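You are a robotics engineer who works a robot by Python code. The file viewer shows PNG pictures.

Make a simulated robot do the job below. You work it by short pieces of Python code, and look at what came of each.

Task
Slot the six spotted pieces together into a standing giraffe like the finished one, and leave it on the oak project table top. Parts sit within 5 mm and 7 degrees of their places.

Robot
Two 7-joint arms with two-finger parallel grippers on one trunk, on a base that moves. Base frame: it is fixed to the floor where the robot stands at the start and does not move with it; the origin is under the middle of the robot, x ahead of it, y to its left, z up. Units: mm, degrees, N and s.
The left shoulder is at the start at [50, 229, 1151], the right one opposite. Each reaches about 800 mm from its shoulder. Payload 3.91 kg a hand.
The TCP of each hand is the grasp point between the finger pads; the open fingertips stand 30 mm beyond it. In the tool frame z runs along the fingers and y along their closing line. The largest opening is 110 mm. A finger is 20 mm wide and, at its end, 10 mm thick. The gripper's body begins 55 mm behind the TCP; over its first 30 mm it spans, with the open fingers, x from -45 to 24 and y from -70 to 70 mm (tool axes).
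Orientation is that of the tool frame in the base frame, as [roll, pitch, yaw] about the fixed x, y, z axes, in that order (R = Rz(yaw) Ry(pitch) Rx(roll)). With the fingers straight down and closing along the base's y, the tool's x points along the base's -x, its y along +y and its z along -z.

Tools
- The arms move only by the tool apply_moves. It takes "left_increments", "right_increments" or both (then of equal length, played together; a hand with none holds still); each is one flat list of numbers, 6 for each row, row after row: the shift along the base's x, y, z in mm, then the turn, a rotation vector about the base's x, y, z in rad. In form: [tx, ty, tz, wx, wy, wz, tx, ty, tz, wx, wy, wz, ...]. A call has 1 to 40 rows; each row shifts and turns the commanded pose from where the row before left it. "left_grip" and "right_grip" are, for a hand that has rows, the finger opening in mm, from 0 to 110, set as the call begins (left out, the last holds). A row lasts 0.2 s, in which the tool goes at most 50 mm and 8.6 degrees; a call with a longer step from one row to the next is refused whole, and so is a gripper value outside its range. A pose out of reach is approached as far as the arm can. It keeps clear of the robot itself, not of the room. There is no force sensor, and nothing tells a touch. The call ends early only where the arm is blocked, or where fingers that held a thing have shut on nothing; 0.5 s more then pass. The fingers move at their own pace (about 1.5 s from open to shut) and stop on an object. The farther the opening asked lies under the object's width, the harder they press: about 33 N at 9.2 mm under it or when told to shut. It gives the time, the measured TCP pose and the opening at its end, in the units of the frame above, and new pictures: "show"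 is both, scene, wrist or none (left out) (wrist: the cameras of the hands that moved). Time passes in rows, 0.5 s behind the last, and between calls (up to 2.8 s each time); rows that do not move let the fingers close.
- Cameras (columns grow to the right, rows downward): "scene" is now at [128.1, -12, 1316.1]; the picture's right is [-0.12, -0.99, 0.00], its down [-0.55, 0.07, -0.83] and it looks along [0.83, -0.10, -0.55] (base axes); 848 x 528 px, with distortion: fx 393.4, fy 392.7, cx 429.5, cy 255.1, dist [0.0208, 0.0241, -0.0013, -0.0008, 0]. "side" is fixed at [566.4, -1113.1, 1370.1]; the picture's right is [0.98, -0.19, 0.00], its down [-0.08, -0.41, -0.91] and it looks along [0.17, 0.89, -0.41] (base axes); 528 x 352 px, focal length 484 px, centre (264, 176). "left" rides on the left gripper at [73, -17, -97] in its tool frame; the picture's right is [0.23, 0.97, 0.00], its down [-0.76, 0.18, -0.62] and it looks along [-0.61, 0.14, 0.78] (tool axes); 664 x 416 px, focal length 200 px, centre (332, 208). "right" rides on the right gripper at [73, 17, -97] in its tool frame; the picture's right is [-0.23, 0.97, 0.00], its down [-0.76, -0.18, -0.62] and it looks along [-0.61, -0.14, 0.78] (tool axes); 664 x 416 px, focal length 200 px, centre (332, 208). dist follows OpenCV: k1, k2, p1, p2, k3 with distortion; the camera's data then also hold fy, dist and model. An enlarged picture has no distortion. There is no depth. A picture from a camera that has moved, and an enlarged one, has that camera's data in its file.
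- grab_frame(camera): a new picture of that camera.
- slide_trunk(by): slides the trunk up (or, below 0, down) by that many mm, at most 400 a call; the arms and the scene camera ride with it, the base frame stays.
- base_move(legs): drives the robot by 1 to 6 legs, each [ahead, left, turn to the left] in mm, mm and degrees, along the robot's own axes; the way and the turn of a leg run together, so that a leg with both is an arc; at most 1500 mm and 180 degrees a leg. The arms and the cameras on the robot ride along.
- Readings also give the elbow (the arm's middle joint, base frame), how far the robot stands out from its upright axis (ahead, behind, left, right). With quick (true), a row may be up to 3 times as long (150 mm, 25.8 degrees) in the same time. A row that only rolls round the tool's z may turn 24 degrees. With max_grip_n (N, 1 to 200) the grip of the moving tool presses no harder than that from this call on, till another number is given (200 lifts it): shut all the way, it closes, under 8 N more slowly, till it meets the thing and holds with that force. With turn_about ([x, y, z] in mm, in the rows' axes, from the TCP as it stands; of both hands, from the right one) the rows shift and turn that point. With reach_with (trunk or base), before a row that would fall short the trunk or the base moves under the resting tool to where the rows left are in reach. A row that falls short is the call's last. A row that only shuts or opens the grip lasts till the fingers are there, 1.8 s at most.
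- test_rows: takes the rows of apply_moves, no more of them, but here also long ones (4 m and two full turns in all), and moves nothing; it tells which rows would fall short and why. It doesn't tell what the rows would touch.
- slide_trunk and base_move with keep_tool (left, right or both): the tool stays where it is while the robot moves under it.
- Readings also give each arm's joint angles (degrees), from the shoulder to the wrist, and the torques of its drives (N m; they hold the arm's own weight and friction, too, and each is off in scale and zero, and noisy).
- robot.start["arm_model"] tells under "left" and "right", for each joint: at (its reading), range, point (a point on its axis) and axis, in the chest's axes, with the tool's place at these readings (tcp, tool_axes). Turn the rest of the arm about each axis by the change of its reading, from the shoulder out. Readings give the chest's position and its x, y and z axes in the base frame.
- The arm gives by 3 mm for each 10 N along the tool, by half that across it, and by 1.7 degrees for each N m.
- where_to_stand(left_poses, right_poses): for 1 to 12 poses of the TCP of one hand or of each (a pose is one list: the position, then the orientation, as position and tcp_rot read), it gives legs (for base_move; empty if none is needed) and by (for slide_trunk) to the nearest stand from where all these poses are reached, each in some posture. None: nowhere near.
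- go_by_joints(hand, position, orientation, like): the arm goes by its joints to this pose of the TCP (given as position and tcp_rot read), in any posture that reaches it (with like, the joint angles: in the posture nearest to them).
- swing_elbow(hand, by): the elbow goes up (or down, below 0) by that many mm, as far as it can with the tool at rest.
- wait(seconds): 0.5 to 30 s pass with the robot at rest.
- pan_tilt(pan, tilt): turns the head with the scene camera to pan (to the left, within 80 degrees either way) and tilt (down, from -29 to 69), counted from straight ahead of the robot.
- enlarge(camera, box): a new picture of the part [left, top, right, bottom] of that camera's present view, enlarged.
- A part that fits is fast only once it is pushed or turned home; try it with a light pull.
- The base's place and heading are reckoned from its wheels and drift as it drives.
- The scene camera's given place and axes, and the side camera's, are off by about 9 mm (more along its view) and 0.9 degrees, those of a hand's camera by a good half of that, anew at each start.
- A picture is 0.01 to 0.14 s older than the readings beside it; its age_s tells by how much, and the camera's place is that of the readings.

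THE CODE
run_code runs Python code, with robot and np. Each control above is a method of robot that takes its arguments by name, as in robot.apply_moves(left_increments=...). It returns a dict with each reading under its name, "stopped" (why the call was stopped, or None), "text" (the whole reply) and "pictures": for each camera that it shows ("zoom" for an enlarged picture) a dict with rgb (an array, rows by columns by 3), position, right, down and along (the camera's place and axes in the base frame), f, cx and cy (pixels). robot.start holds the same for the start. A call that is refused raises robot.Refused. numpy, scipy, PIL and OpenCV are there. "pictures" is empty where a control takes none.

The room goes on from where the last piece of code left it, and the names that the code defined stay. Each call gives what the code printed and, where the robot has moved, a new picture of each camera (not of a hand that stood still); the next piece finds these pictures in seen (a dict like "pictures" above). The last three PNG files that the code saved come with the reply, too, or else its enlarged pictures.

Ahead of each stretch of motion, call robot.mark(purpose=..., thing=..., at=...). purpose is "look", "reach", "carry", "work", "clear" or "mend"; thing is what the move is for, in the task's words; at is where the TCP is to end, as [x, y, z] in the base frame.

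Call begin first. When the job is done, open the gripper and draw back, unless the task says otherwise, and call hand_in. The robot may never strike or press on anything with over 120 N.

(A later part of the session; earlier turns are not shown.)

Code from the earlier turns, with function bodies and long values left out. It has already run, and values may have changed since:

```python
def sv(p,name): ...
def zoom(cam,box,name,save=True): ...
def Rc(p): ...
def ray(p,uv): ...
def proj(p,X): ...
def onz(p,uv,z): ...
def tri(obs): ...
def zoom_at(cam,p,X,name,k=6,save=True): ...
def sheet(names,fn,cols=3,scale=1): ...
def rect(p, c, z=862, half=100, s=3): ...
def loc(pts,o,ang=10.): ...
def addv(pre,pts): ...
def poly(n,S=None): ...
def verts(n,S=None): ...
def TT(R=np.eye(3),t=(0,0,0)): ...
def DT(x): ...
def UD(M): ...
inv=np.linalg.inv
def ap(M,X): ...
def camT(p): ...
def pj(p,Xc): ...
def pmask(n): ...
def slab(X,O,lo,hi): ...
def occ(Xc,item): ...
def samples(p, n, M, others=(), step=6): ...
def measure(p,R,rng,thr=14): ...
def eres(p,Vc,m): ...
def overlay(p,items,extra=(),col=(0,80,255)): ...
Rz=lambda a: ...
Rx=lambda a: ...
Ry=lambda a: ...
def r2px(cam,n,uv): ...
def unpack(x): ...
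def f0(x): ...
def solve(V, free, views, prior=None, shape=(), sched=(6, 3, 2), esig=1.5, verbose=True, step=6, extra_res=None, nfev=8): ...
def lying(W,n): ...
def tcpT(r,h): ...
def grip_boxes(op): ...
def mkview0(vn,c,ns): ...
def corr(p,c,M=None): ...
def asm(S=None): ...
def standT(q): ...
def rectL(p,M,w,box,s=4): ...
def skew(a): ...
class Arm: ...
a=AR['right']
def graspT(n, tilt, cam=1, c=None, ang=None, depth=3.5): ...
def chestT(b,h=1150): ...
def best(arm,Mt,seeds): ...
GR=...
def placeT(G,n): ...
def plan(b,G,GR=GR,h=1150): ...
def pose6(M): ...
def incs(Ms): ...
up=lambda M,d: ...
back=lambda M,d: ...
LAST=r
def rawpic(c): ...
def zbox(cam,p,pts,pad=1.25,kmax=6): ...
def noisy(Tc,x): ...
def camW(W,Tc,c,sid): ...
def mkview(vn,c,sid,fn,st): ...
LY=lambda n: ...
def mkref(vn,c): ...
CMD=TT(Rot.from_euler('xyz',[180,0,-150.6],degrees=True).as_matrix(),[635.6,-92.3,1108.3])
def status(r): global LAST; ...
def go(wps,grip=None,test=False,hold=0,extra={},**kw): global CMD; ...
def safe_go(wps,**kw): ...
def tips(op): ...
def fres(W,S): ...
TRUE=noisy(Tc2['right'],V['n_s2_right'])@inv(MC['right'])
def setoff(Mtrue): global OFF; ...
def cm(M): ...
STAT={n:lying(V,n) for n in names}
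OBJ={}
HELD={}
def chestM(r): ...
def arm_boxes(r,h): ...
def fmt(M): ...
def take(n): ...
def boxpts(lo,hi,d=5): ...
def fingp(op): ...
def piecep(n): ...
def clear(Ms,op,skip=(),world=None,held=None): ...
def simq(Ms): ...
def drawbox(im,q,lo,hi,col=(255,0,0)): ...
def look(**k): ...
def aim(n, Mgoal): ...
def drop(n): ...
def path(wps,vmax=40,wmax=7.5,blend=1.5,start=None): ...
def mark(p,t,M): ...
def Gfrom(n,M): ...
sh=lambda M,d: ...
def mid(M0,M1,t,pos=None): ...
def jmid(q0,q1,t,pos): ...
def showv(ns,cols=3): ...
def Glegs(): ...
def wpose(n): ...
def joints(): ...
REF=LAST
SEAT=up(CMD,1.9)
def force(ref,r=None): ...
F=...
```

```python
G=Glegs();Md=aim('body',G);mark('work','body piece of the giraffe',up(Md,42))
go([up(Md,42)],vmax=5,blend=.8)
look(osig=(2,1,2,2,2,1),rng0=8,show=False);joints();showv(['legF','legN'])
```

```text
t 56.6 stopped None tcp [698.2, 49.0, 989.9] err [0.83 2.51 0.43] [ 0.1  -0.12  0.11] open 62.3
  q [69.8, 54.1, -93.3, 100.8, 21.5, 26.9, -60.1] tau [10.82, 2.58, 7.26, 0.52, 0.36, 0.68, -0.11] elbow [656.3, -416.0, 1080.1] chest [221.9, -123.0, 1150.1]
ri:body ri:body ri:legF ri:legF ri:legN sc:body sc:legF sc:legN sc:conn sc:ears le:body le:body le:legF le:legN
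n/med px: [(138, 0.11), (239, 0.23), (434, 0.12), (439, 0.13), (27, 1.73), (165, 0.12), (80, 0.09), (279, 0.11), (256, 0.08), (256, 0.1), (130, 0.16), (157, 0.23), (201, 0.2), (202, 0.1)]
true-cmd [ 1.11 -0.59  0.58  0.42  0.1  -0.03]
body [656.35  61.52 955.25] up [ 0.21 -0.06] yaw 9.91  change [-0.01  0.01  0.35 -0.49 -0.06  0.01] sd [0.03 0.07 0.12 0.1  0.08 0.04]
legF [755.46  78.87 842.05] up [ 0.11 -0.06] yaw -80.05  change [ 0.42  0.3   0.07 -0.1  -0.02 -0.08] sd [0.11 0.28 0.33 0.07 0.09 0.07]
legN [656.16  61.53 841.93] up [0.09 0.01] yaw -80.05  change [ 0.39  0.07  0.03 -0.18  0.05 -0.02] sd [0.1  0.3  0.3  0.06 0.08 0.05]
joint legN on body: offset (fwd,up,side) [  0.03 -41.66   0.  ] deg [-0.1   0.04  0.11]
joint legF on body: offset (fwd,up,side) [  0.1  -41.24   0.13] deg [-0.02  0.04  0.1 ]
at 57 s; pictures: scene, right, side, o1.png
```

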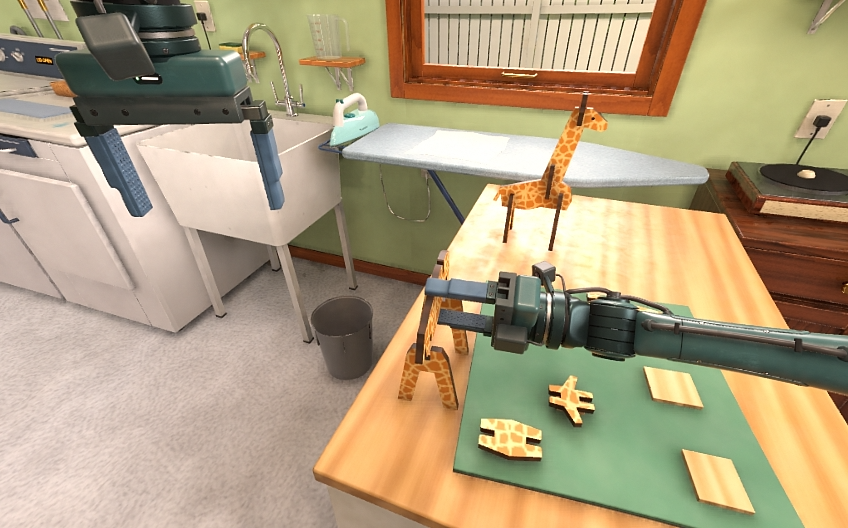

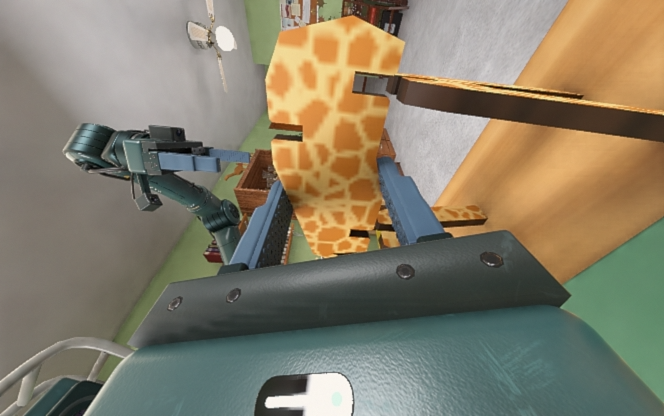

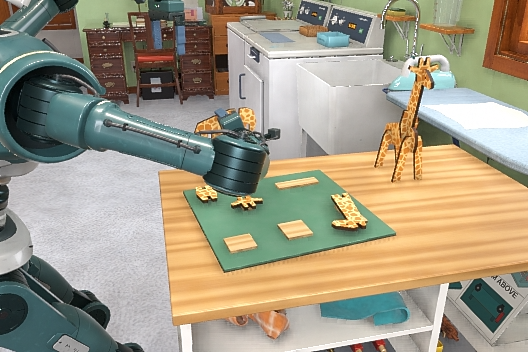

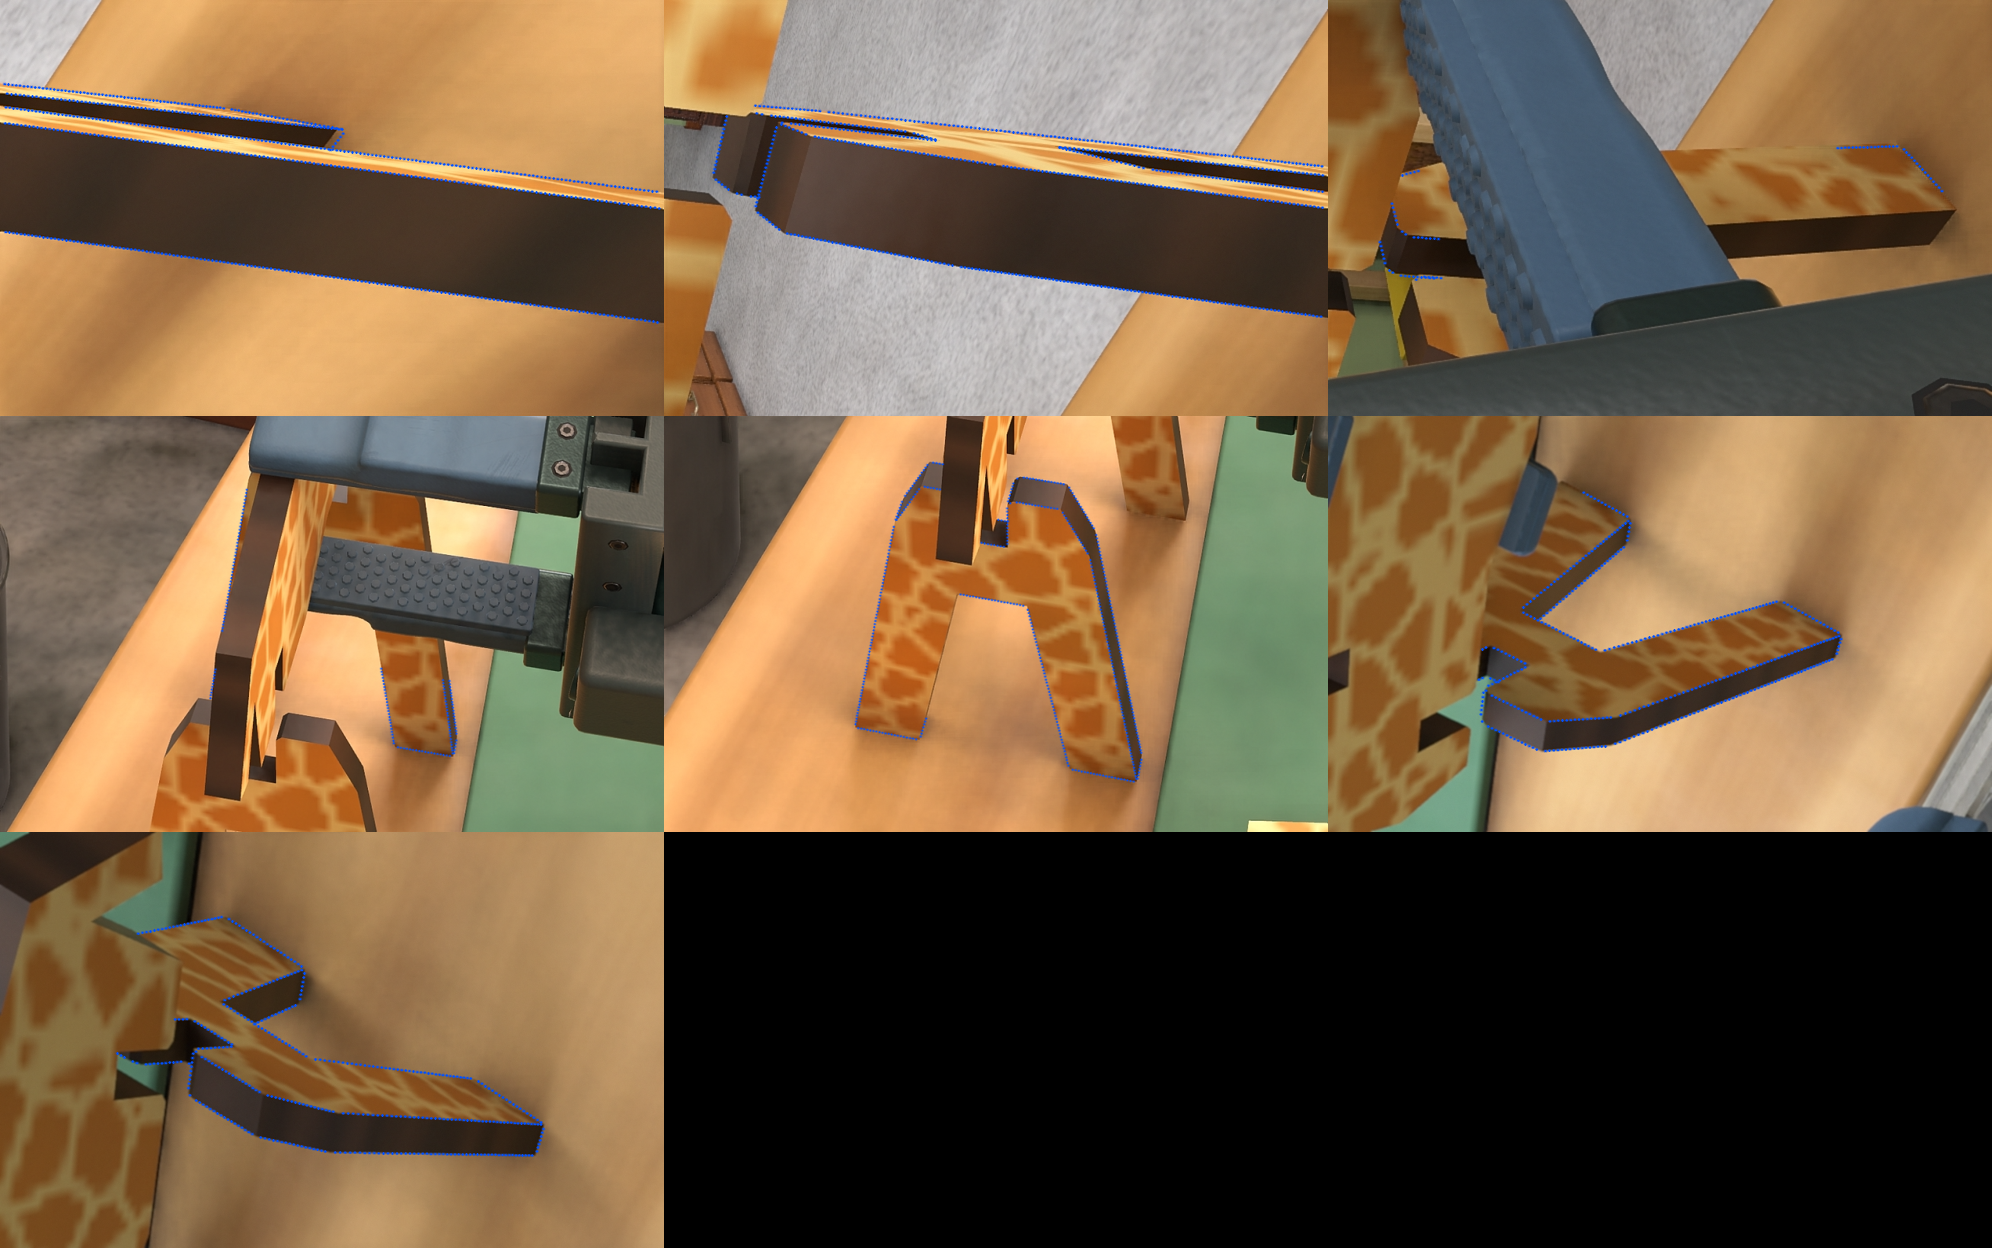

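```python
Md=up(CMD,-42.5);mark('work','body piece of the giraffe',Md)
go([Md,noisy(Md,np.array([0,0,-12,-.8,-.2,0]))],vmax=4.5,blend=.7);F=force(REF)
assert F[2]<26 and abs(LAST['right_position'][2]-948)<2 and not LAST['stopped']
go([noisy(Md,np.array([0,0,-23,-1.5,-.4,0]))],vmax=4.5,blend=.5);F=force(REF)
go([Md,up(Md,3.5)],vmax=[7,3],blend=.5);OFF=np.array([1,-.5,1.5,0,0,0])
look(osig=(2,3,2,2,2,1),rng0=10,show=False);joints();force(REF);showv(['legF','legN'])
```

```text
t 59.7 stopped None tcp [699.0, 48.4, 946.8] err [ 1.63  1.91 11.83] [ 1.69 -0.09  0.18] open 62.3
  q [62.7, 51.1, -91.2, 95.2, 20.9, 30.9, -64.7] tau [1.73, 3.0, -1.9, -1.7, -1.21, -2.27, -0.29] elbow [650.5, -404.0, 1052.5] chest [221.1, -123.1, 1151.1]
force on hand [ 1.57 -1.17 20.3 ]
t 60.6 stopped None tcp [698.8, 48.6, 946.3] err [ 1.43  2.11 22.33] [2.93 0.31 0.29] open 62.3
  q [63.2, 50.7, -92.4, 94.4, 23.0, 32.0, -66.5] tau [-5.72, 2.37, -9.49, -5.5, -2.63, -5.06, -0.65] elbow [653.4, -402.3, 1052.9] chest [219.4, -124.3, 1152.2]
force on hand [ 0.74 -5.91 38.19]
t 62.1 stopped None tcp [697.5, 49.2, 951.0] err [0.13 2.71 0.53] [-0.05 -0.35  0.24] open 62.3
  q [64.8, 51.7, -93.0, 96.4, 21.8, 29.9, -64.6] tau [11.05, 2.81, 7.51, 0.92, 0.4, 0.83, -0.13] elbow [653.5, -409.0, 1063.4] chest [221.5, -124.1, 1151.7]
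ri:body ri:body ri:legF ri:legF ri:legN sc:body sc:legF sc:legN sc:conn sc:ears le:body le:body le:legF le:legN le:neck
n/med px: [(111, 0.1), (194, 0.14), (391, 0.26), (408, 0.25), (58, 0.11), (126, 0.16), (79, 0.06), (247, 0.09), (259, 0.08), (102, 0.14), (91, 0.19), (89, 0.11), (165, 0.2), (150, 0.11), (73, 0.03)]
true-cmd [ 0.78  0.01  1.82 -0.19 -0.17  0.14]
scene [-0.09 -0.03 -0.65 -0.    0.04  0.  ]
body [656.31  61.65 917.05] up [-0.15  0.35] yaw 10.01  change [ 0.18 -0.09  0.    0.17 -0.06  0.13] sd [0.04 0.08 0.12 0.14 0.07 0.05]
legF [755.47  79.2  841.84] up [0.1  0.01] yaw -80.11  change [-0.33 -0.21 -0.06 -0.01 -0.06  0.07] sd [0.14 0.23 0.3  0.09 0.07 0.08]
legN [656.11  61.86 841.93] up [0.01 0.02] yaw -80.08  change [-0.33  0.   -0.01  0.07 -0.03  0.02] sd [0.1  0.25 0.26 0.07 0.1  0.05]
joint legN on body: offset (fwd,up,side) [-0.12 -3.46 -0.18] deg [ 0.36 -0.09 -0.1 ]
joint legF on body: offset (fwd,up,side) [ 0.2  -3.76  0.15] deg [ 0.39 -0.12 -0.19]
force on hand [ 0.08  1.76 -0.46]
at 62 s; pictures: scene, right, side, o1.png
```

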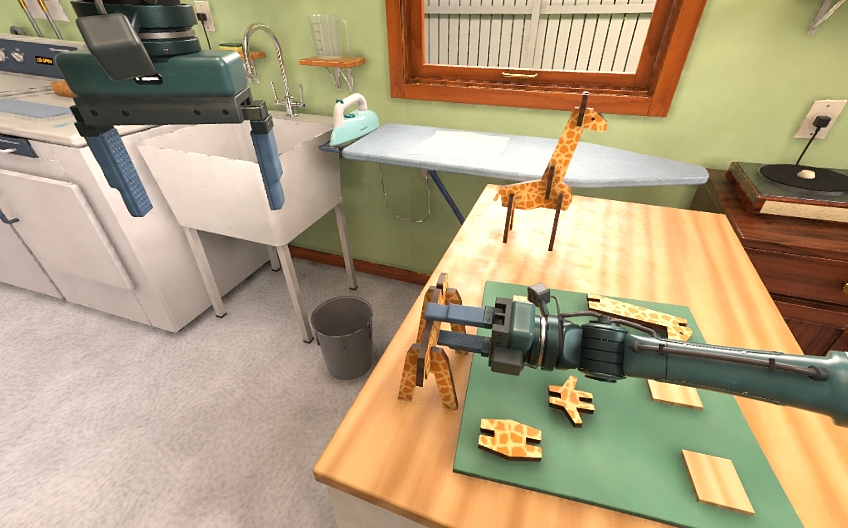

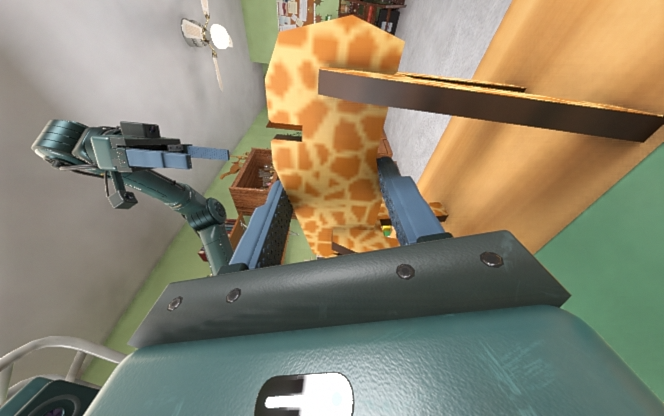

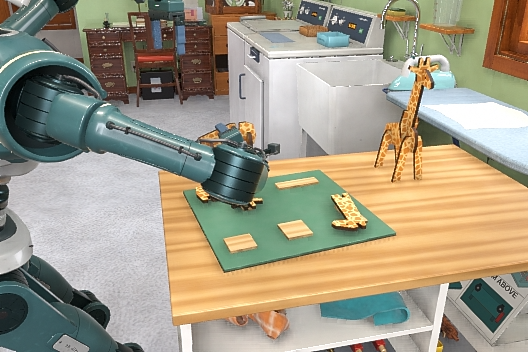

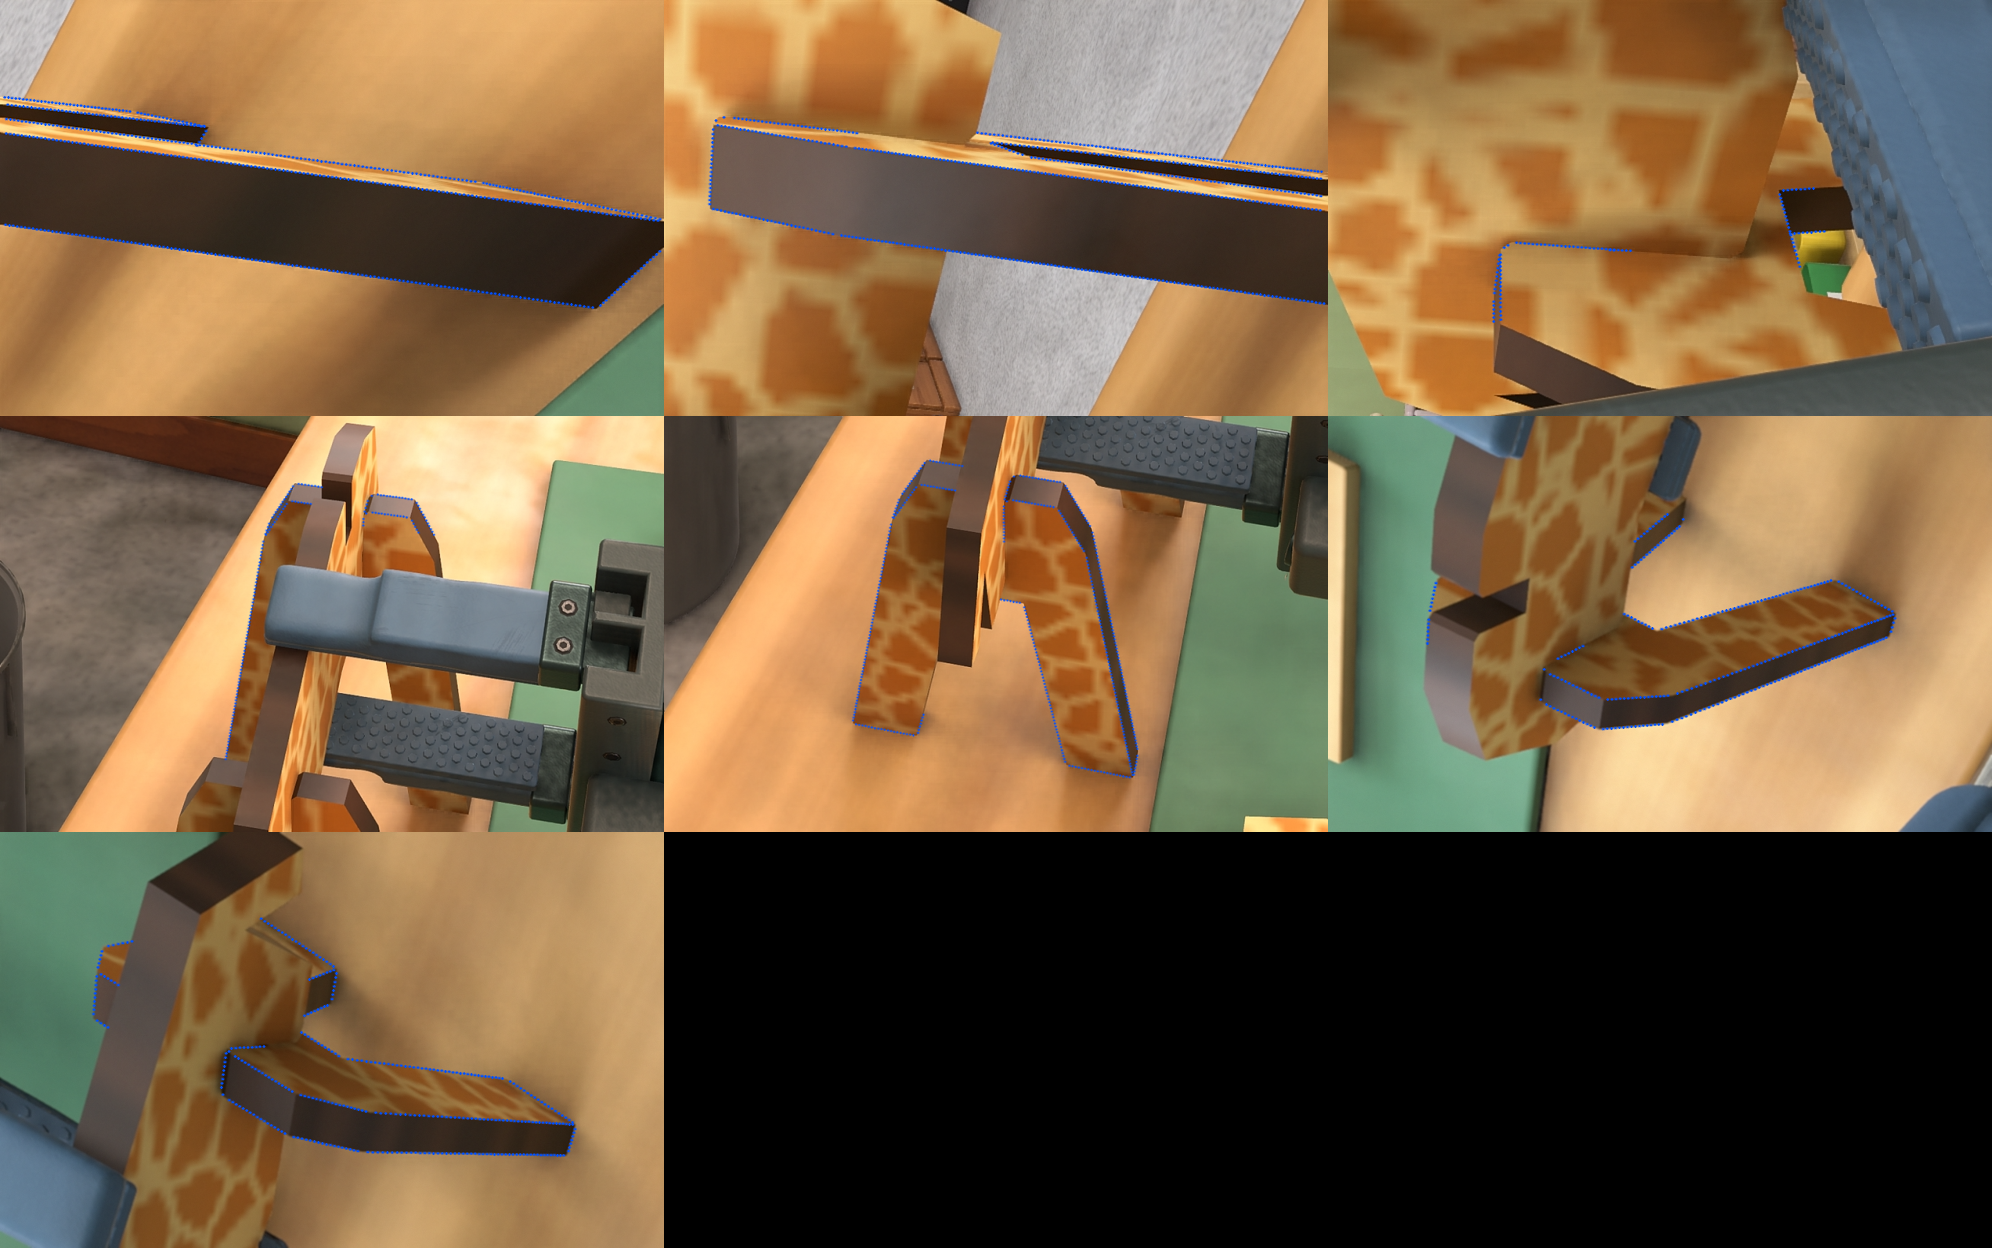

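```python
go([up(CMD,-4.8)],vmax=3,blend=.5)
Mc=back(CMD,27);mark('clear','body piece of the giraffe',Mc)
r=robot.apply_moves(right_increments=[0]*6,right_grip=76);status(r);drop('body');OBJ['body']=up(OBJ['body'],1)
look(osig=(2,1,2,2,2,1),rng0=6,show=False);joints()
GR['conn']=dict(tilt=22,cam=1,c=(0,34));gC=graspT('conn',**GR['conn']);Mp=noisy(STAT['conn']@gC,-np.array([1.3,1.5,2.1,0,0,0]))
wpR=[mid(Mc,Mp,.1,Mc[:3,3]+[3,-22,45]),back(Mp,70),back(Mp,.5)]
Ms=go([Mc]+wpR,test=True,vmax=[15,30,40,22]);clear(Ms,72);print(simq(Ms)[::3])
Md=placeT(OBJ['body'],'conn')@gC;clear([Md,up(Md,20),up(Md,40)],47,skip=['conn']);showv(['body'])
```

```text
t 63.1 stopped None tcp [697.8, 48.0, 947.1] err [0.43 1.51 1.43] [ 0.   -0.14  0.18] open 62.3
  q [64.1, 51.6, -92.8, 95.9, 21.8, 30.3, -65.1] tau [9.18, 2.04, 6.73, 0.54, 0.27, 0.57, -0.21] elbow [656.7, -407.9, 1061.6] chest [221.4, -124.0, 1151.8]
t 63.7 stopped None tcp [699.1, 47.6, 947.0] err [1.73 1.11 1.33] [ 0.1  -0.12  0.21] open 76.2
  q [63.9, 51.5, -92.8, 95.8, 21.9, 30.4, -65.2] tau [10.58, 2.25, 7.19, 1.13, 0.36, 0.64, -0.17] elbow [653.0, -406.6, 1057.3] chest [221.4, -124.1, 1151.8]
ri:legF ri:legF ri:legN ri:body ri:body sc:legF sc:legN sc:body sc:conn sc:ears le:legF le:legN le:body le:body le:neck
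n/med px: [(371, 0.25), (401, 0.25), (71, 0.12), (137, 0.09), (194, 0.15), (88, 0.02), (242, 0.09), (137, 0.15), (259, 0.08), (66, 0.17), (152, 0.2), (143, 0.1), (94, 0.24), (79, 0.15), (95, 0.08)]
true-cmd [ 0.58 -0.91  1.81 -0.1  -0.06  0.12]
scene [-0.21 -0.12 -0.56  0.    0.03  0.01]
legF [755.44  78.32 842.06] up [0.12 0.04] yaw -80.09  change [ 0.86  0.23  0.18 -0.03  0.02  0.03] sd [0.13 0.2  0.27 0.08 0.06 0.07]
legN [656.02  61.07 842.1 ] up [0.05 0.01] yaw -80.10  change [ 0.76  0.17  0.23 -0.04 -0.02 -0.02] sd [0.1  0.23 0.24 0.07 0.09 0.05]
body [656.28  61.03 913.41] up [ 0.05 -0.09] yaw 10.04  change [-0.14  0.16  0.61  0.47  0.03 -0.13] sd [0.22 0.23 0.11 0.08 0.05 0.08]
joint legN on body: offset (fwd,up,side) [-0.17  0.35 -0.13] deg [-0.1  -0.14 -0.02]
joint legF on body: offset (fwd,up,side) [0.15 0.32 0.16] deg [-0.12 -0.13 -0.09]
22 rows: every row is in reach
hand obj [19, 16, 10, 8, 23, 36, 48, 52, 55, 59, 65, 71, 78, 85, 93, 100, 107, 105, 96, 79, 64, 55, 51]
hand tab [22, 22, 22, 28, 41, 57, 69, 75, 79, 83, 89, 95, 102, 109, 116, 124, 130, 129, 120, 103, 88, 78, 75]
fing obj [2, 2, 2, 7, 21, 33, 42, 45, 49, 55, 58, 62, 66, 62, 59, 57, 54, 47, 35, 19, 11, 10, 10]
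fing tab [49, 49, 49, 55, 67, 80, 90, 91, 88, 84, 81, 79, 77, 76, 75, 74, 73, 67, 55, 37, 22, 13, 9]
[[  63   52  -92   96   21   30  -65    0]
 [  63   55  -91   98   17   31  -62    0]
 [  78   62  -99  103   -1   34  -47    0]
 [  88   64 -105  107  -27   37  -34    0]
 [  93   65 -105  113  -53   44  -22    0]
 [  94   65 -102  121  -76   53  -13    0]
 [  90   62 -100  126  -93   60   -7    0]
 [  82   58  -99  123 -101   57   -4    0]]
hand obj [26, 35, 45]
hand tab [99, 119, 139]
fing obj [19, 21, 33]
fing tab [131, 151, 171]
at 64 s; pictures: scene, right, side, o1.png
```

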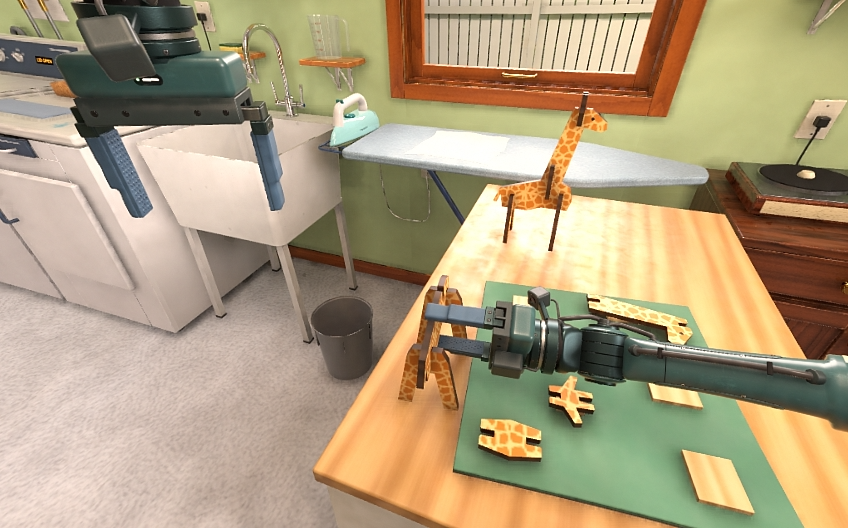

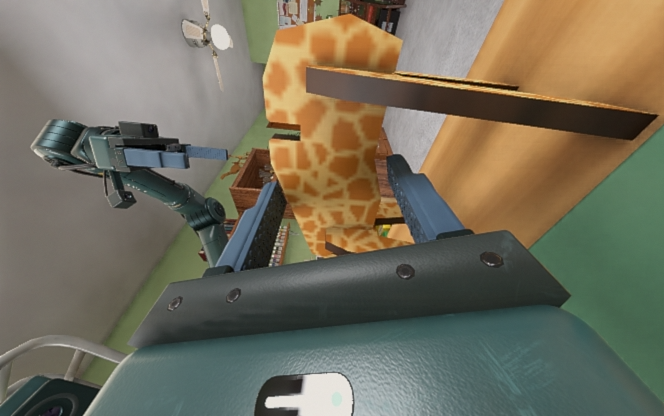

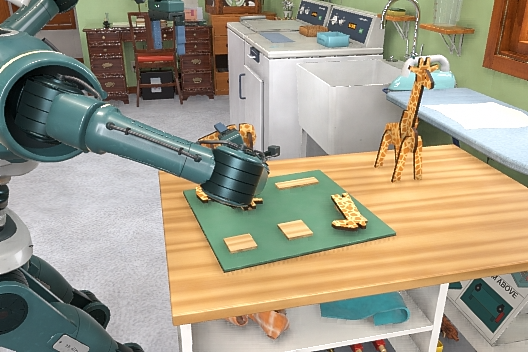

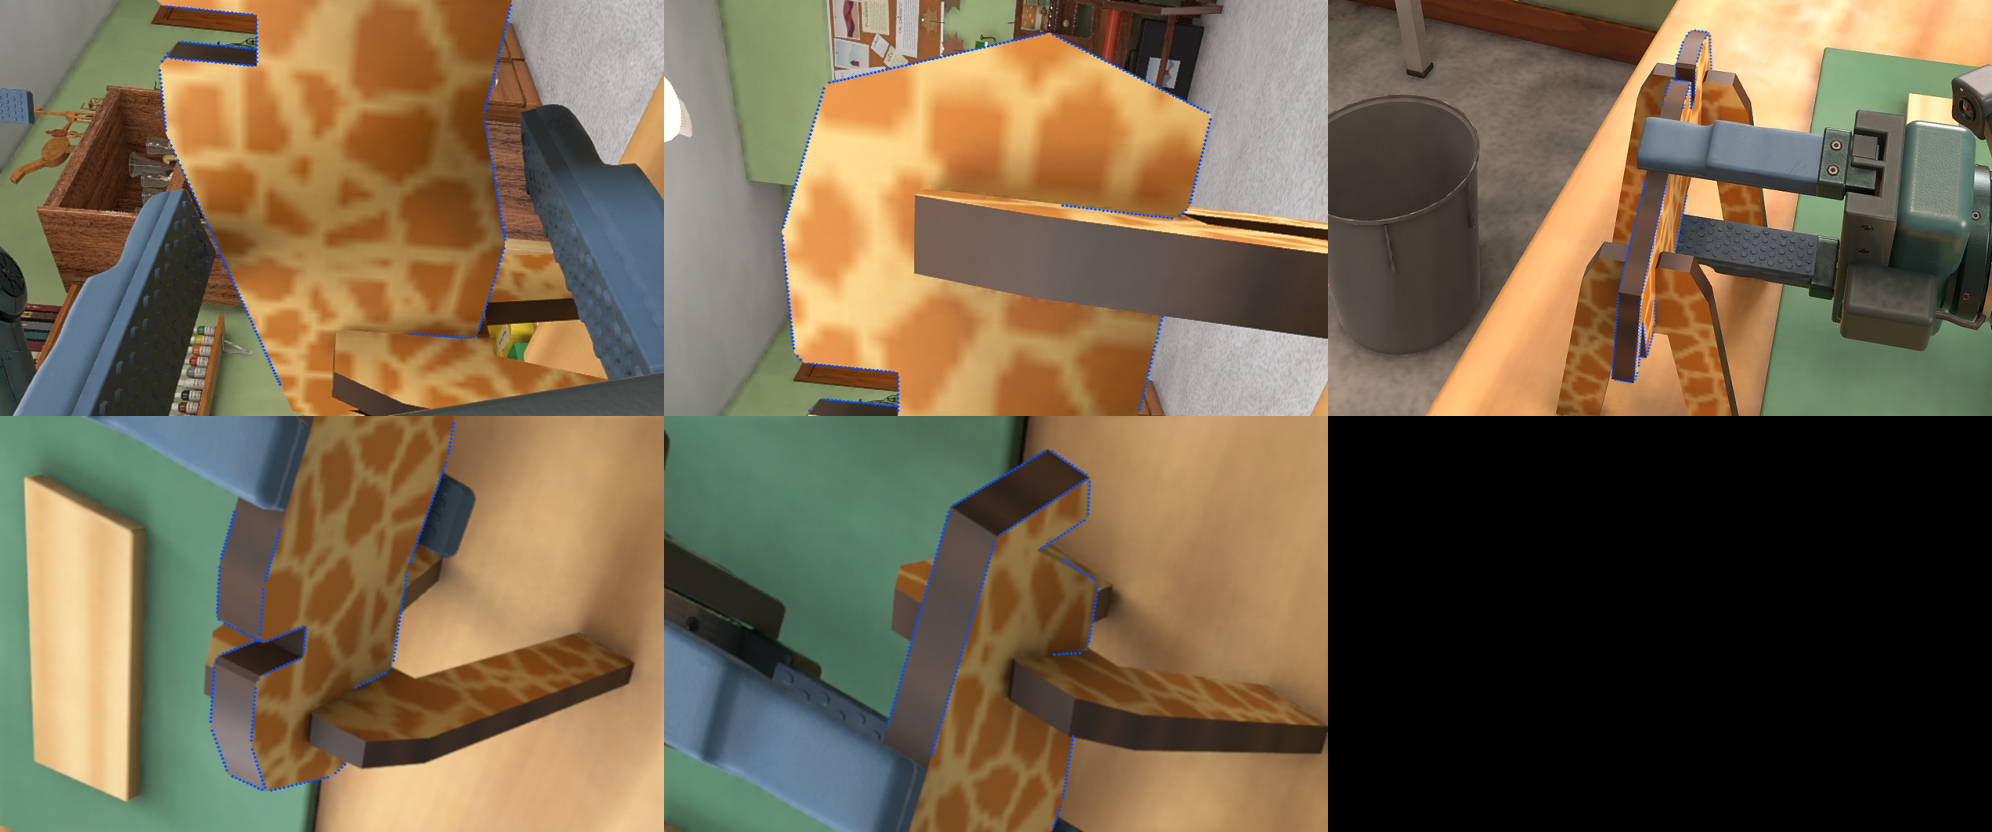

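```python
Mc=up(back(CMD,27),2);go([Mc],vmax=12,blend=.8,grip=82)
mark('reach','two-slotted connector piece of the giraffe',Mp)
safe_go(wpR,vmax=[30,40,22],grip=68);OFF=np.array([1.3,1.5,2.1,0,0,0])
GRP=[['body','legF','legN']]
look(cams=('right','scene','side'),groups=GRP,show=False);print(UD(inv(STAT['conn']@gC)@TRUE));showv(['conn'])
```

```text
t 64.9 stopped None tcp [701.9, 21.7, 948.4] err [-0.1   1.8   0.82] [ 0.   -0.14  0.18] open 82.2
  q [64.0, 55.8, -93.2, 97.4, 20.7, 33.0, -64.1] tau [9.4, 2.94, 7.16, 0.7, 0.35, 0.69, -0.17] elbow [644.8, -425.4, 1065.2] chest [221.5, -124.1, 1151.8]
t 69.2 stopped None tcp [634.1, -62.8, 884.4] err [0.93 2.48 1.01] [ 0.03 -0.18  0.09] open 68.4
  q [103.0, 52.6, -124.3, 122.7, -95.9, 43.7, -1.7] tau [9.13, -0.4, 6.09, -1.08, -0.03, -0.41, -0.06] elbow [668.0, -404.2, 1187.3] chest [221.5, -124.0, 1151.7]
ri:legF ri:legN ri:conn sc:legF sc:legN sc:body sc:conn si:legF
n/med px: [(15, 0.04), (256, 0.16), (191, 0.13), (214, 0.08), (257, 0.1), (178, 0.16), (118, 0.1), (87, 0.13)]
true-cmd [ 2.01  1.08  2.58 -0.42  0.06  0.15]
legF [755.34  78.16 842.22] up [0.16 0.07] yaw -80.08  change [-0.07  0.23  0.13 -0.02  0.01 -0.04] sd [0.09 0.19 0.09 0.05 0.04 0.07]
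legN [655.92  60.9  842.33] up [0.09 0.04] yaw -80.09  change [-0.07  0.23  0.13 -0.02  0.01 -0.04] sd [0.09 0.19 0.09 0.05 0.04 0.07]
body [656.23  60.88 913.64] up [ 0.09 -0.07] yaw 10.04  change [-0.07  0.23  0.13 -0.02  0.01 -0.04] sd [0.09 0.19 0.09 0.05 0.04 0.07]
[-0.32  0.63 -1.14  0.17 -0.4  -0.09]
at 69 s; pictures: scene, right, side, o1.png
```

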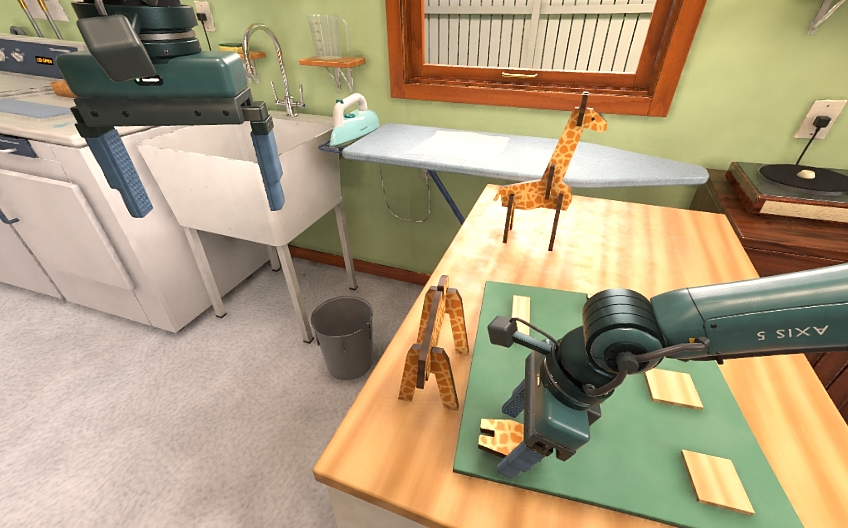

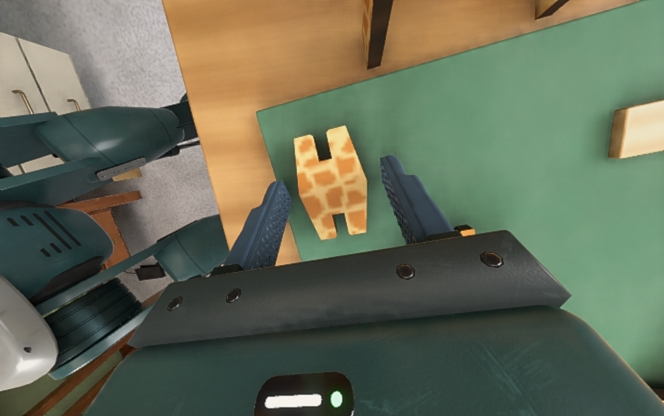

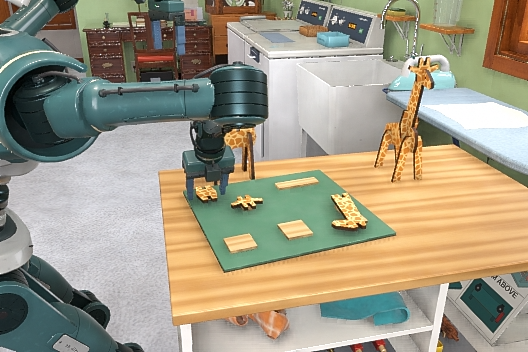

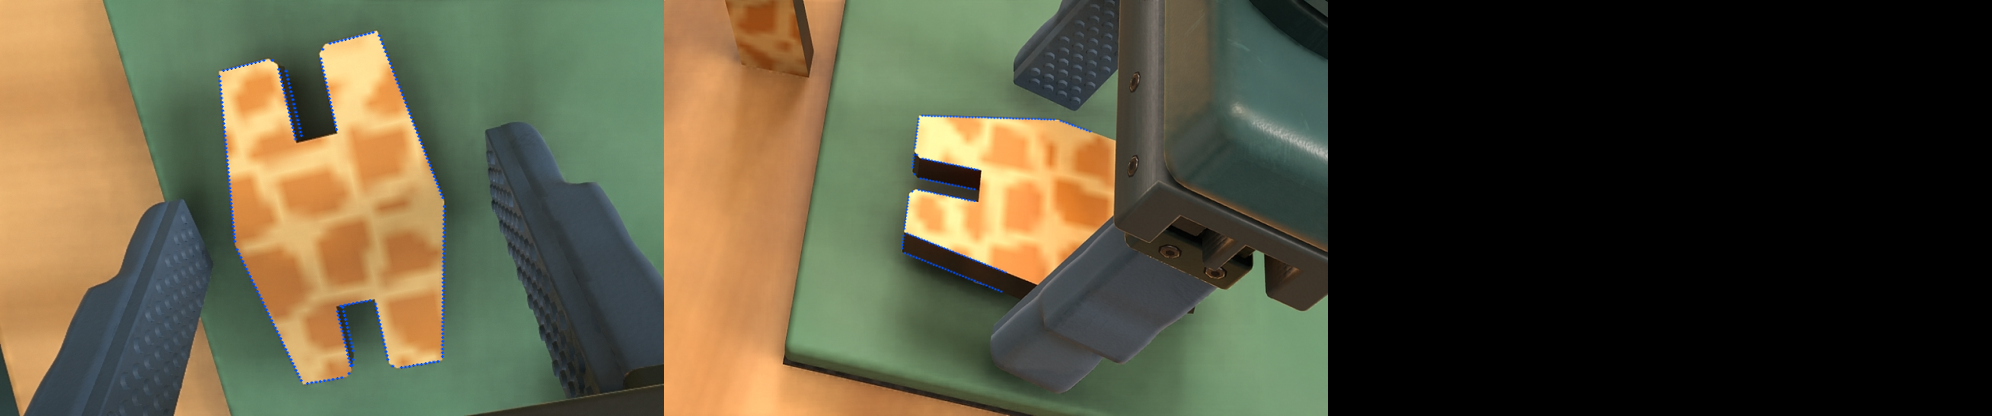

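```python
go([cm(STAT['conn']@gC)],grip=0,hold=4,extra=dict(max_grip_n=22))
take('conn');look(cams=('right','scene'),groups=GRP,osig=(.3,.1,.3,.1,.1,.1),show=False);print(UD(gC@HELD['conn']))
OFF=np.array([.8,-.8,1.3,0,0,0]);Md=aim('conn',placeT(OBJ['body'],'conn'))
wp=[up(CMD,70),mid(CMD,Md,.45,[660,-20,1045]),up(Md,72),up(Md,43)]
Ms=go(wp,test=True,vmax=[35,40,40,18]);clear(Ms,47);showv(['conn'])
```

```text
t 70.5 stopped None tcp [634.5, -62.7, 883.0] err [2.07 1.97 0.56] [-0.01  0.03  0.07] open 47.3
  q [102.7, 52.7, -124.2, 122.8, -96.1, 43.4, -1.6] tau [9.47, -0.94, 6.26, -1.3, 0.03, -0.34, -0.07] elbow [667.6, -406.4, 1186.6] chest [221.5, -124.1, 1151.7]
ri:conn ri:legF ri:legN sc:conn sc:legF sc:legN sc:body
n/med px: [(165, 0.11), (15, 0.07), (250, 0.13), (101, 0.07), (217, 0.08), (254, 0.11), (178, 0.18)]
true-cmd [ 1.72  1.07  3.04 -0.44  0.27  0.3 ]
conn [626.64 -20.71 861.5 ] up [  9.79 -56.45] yaw -170.16  change [-0.14 -0.02 -0.43 -0.03 -0.21 -0.15] sd [0.06 0.06 0.28 0.3  0.22 0.07]
legF [755.42  78.24 842.21] up [0.17 0.07] yaw -80.05  change [ 0.11  0.01 -0.01  0.    0.03 -0.01] sd [0.27 0.1  0.27 0.05 0.05 0.07]
legN [656.02  60.93 842.34] up [0.1  0.04] yaw -80.07  change [ 0.11  0.01 -0.01  0.    0.03 -0.01] sd [0.27 0.1  0.27 0.05 0.05 0.07]
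body [656.33  60.91 913.65] up [ 0.1  -0.07] yaw 10.07  change [ 0.11  0.01 -0.01  0.    0.03 -0.01] sd [0.27 0.1  0.27 0.05 0.05 0.07]
[-0.14 -0.02 -0.43 -0.03 -0.21 -0.15]
23 rows: every row is in reach
hand obj [50, 56, 73, 99, 111, 108, 106, 107, 111, 118, 125, 124, 122, 114, 104, 97, 93, 88, 81, 73, 66, 55, 49, 47]
hand tab [73, 80, 97, 121, 144, 161, 174, 187, 200, 208, 214, 218, 219, 217, 216, 215, 209, 199, 188, 177, 164, 152, 144, 141]
fing obj [37, 39, 48, 61, 66, 65, 63, 64, 65, 66, 65, 63, 60, 55, 52, 50, 49, 51, 53, 55, 51, 44, 37, 34]
fing tab [8, 14, 31, 55, 78, 93, 104, 116, 128, 139, 150, 158, 164, 167, 171, 175, 180, 185, 191, 195, 192, 185, 177, 173]
conn obj [42, 43, 45, 48, 49, 47, 45, 45, 45, 49, 51, 50, 46, 41, 35, 31, 27, 26, 28, 30, 25, 17, 9, 6]
conn tab [11, 17, 34, 58, 80, 94, 102, 111, 120, 130, 140, 147, 151, 153, 155, 158, 161, 165, 170, 173, 169, 162, 154, 150]
at 71 s; pictures: scene, right, side, o1.png
```

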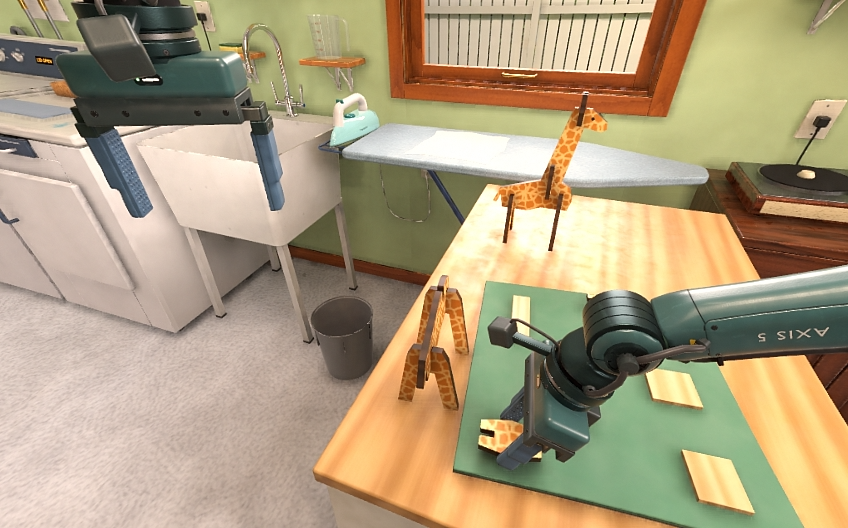

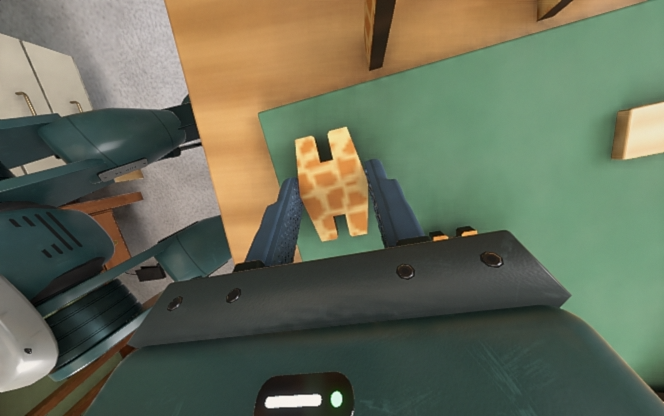

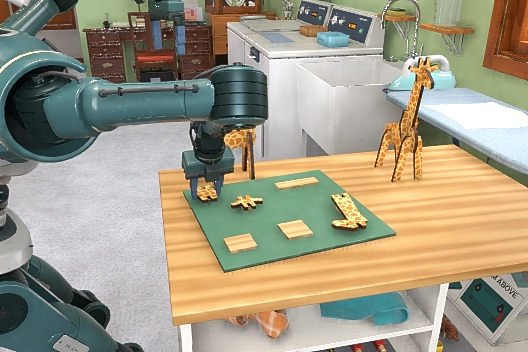

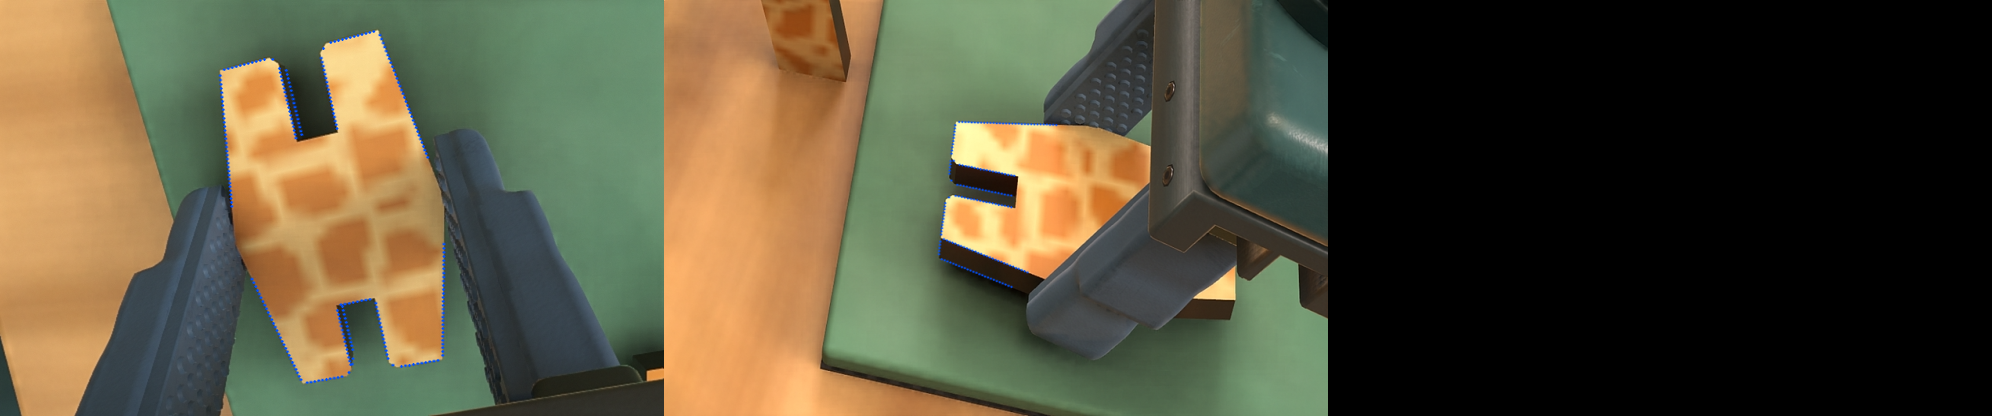

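```python
mark('carry','two-slotted connector piece of the giraffe',Md)
go(wp,vmax=[35,40,40,18]);look(groups=GRP,osig=(1,.2,1,.2,.3,.2),show=False);joints();showv(['conn','body'])
```

```text
t 75.5 stopped None tcp [705.5, 71.7, 1036.6] err [0.61 1.46 0.04] [ 0.04 -0.05  0.23] open 47.2
  q [126.3, 0.6, -133.9, 112.1, -126.4, 81.6, -42.0] tau [10.7, 2.39, 4.06, -4.83, -0.59, 0.67, -0.05] elbow [597.2, -161.4, 1324.5] chest [220.9, -122.3, 1150.0]
ri:conn ri:legF ri:body ri:body ri:neck sc:legN sc:ears sc:neck si:conn si:legF si:legN si:body le:conn le:legF le:legN le:neck
n/med px: [(143, 0.15), (92, 0.31), (260, 0.15), (244, 0.18), (214, 0.22), (27, 0.29), (282, 0.08), (208, 0.07), (69, 0.5), (182, 0.17), (160, 0.32), (225, 0.17), (182, 0.19), (134, 0.28), (73, 0.22), (213, 0.37)]
true-cmd [ 0.4  -1.01  0.77  0.09 -0.17  0.24]
left [ 0.09 -0.05 -0.57 -0.02 -0.05  0.01]
conn [729.22  73.73 993.96] up [-0.07 -0.1 ] yaw -79.97  change [ 0.08  0.11 -0.26 -0.01 -0.28  0.06] sd [0.08 0.12 0.27 0.16 0.13 0.09]
legF [755.42  77.83 841.98] up [0.11 0.12] yaw -80.20  change [-0.14 -0.32  0.07 -0.06 -0.14  0.05] sd [0.06 0.08 0.11 0.04 0.03 0.05]
legN [655.97  60.77 842.02] up [0.04 0.09] yaw -80.21  change [-0.14 -0.32  0.07 -0.06 -0.14  0.05] sd [0.06 0.08 0.11 0.04 0.03 0.05]
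body [656.21  60.81 913.33] up [ 0.04 -0.02] yaw 9.93  change [-0.14 -0.32  0.07 -0.06 -0.14  0.05] sd [0.06 0.08 0.11 0.04 0.03 0.05]
joint legN on body: offset (fwd,up,side) [-0.17  0.35 -0.13] deg [-0.1  -0.14 -0.02]
joint legF on body: offset (fwd,up,side) [0.15 0.32 0.16] deg [-0.12 -0.13 -0.09]
joint conn on body: offset (fwd,up,side) [ 0.04 42.9  -0.15] deg [0.06 0.1  0.13]
at 76 s; pictures: scene, right, side, o1.png
```

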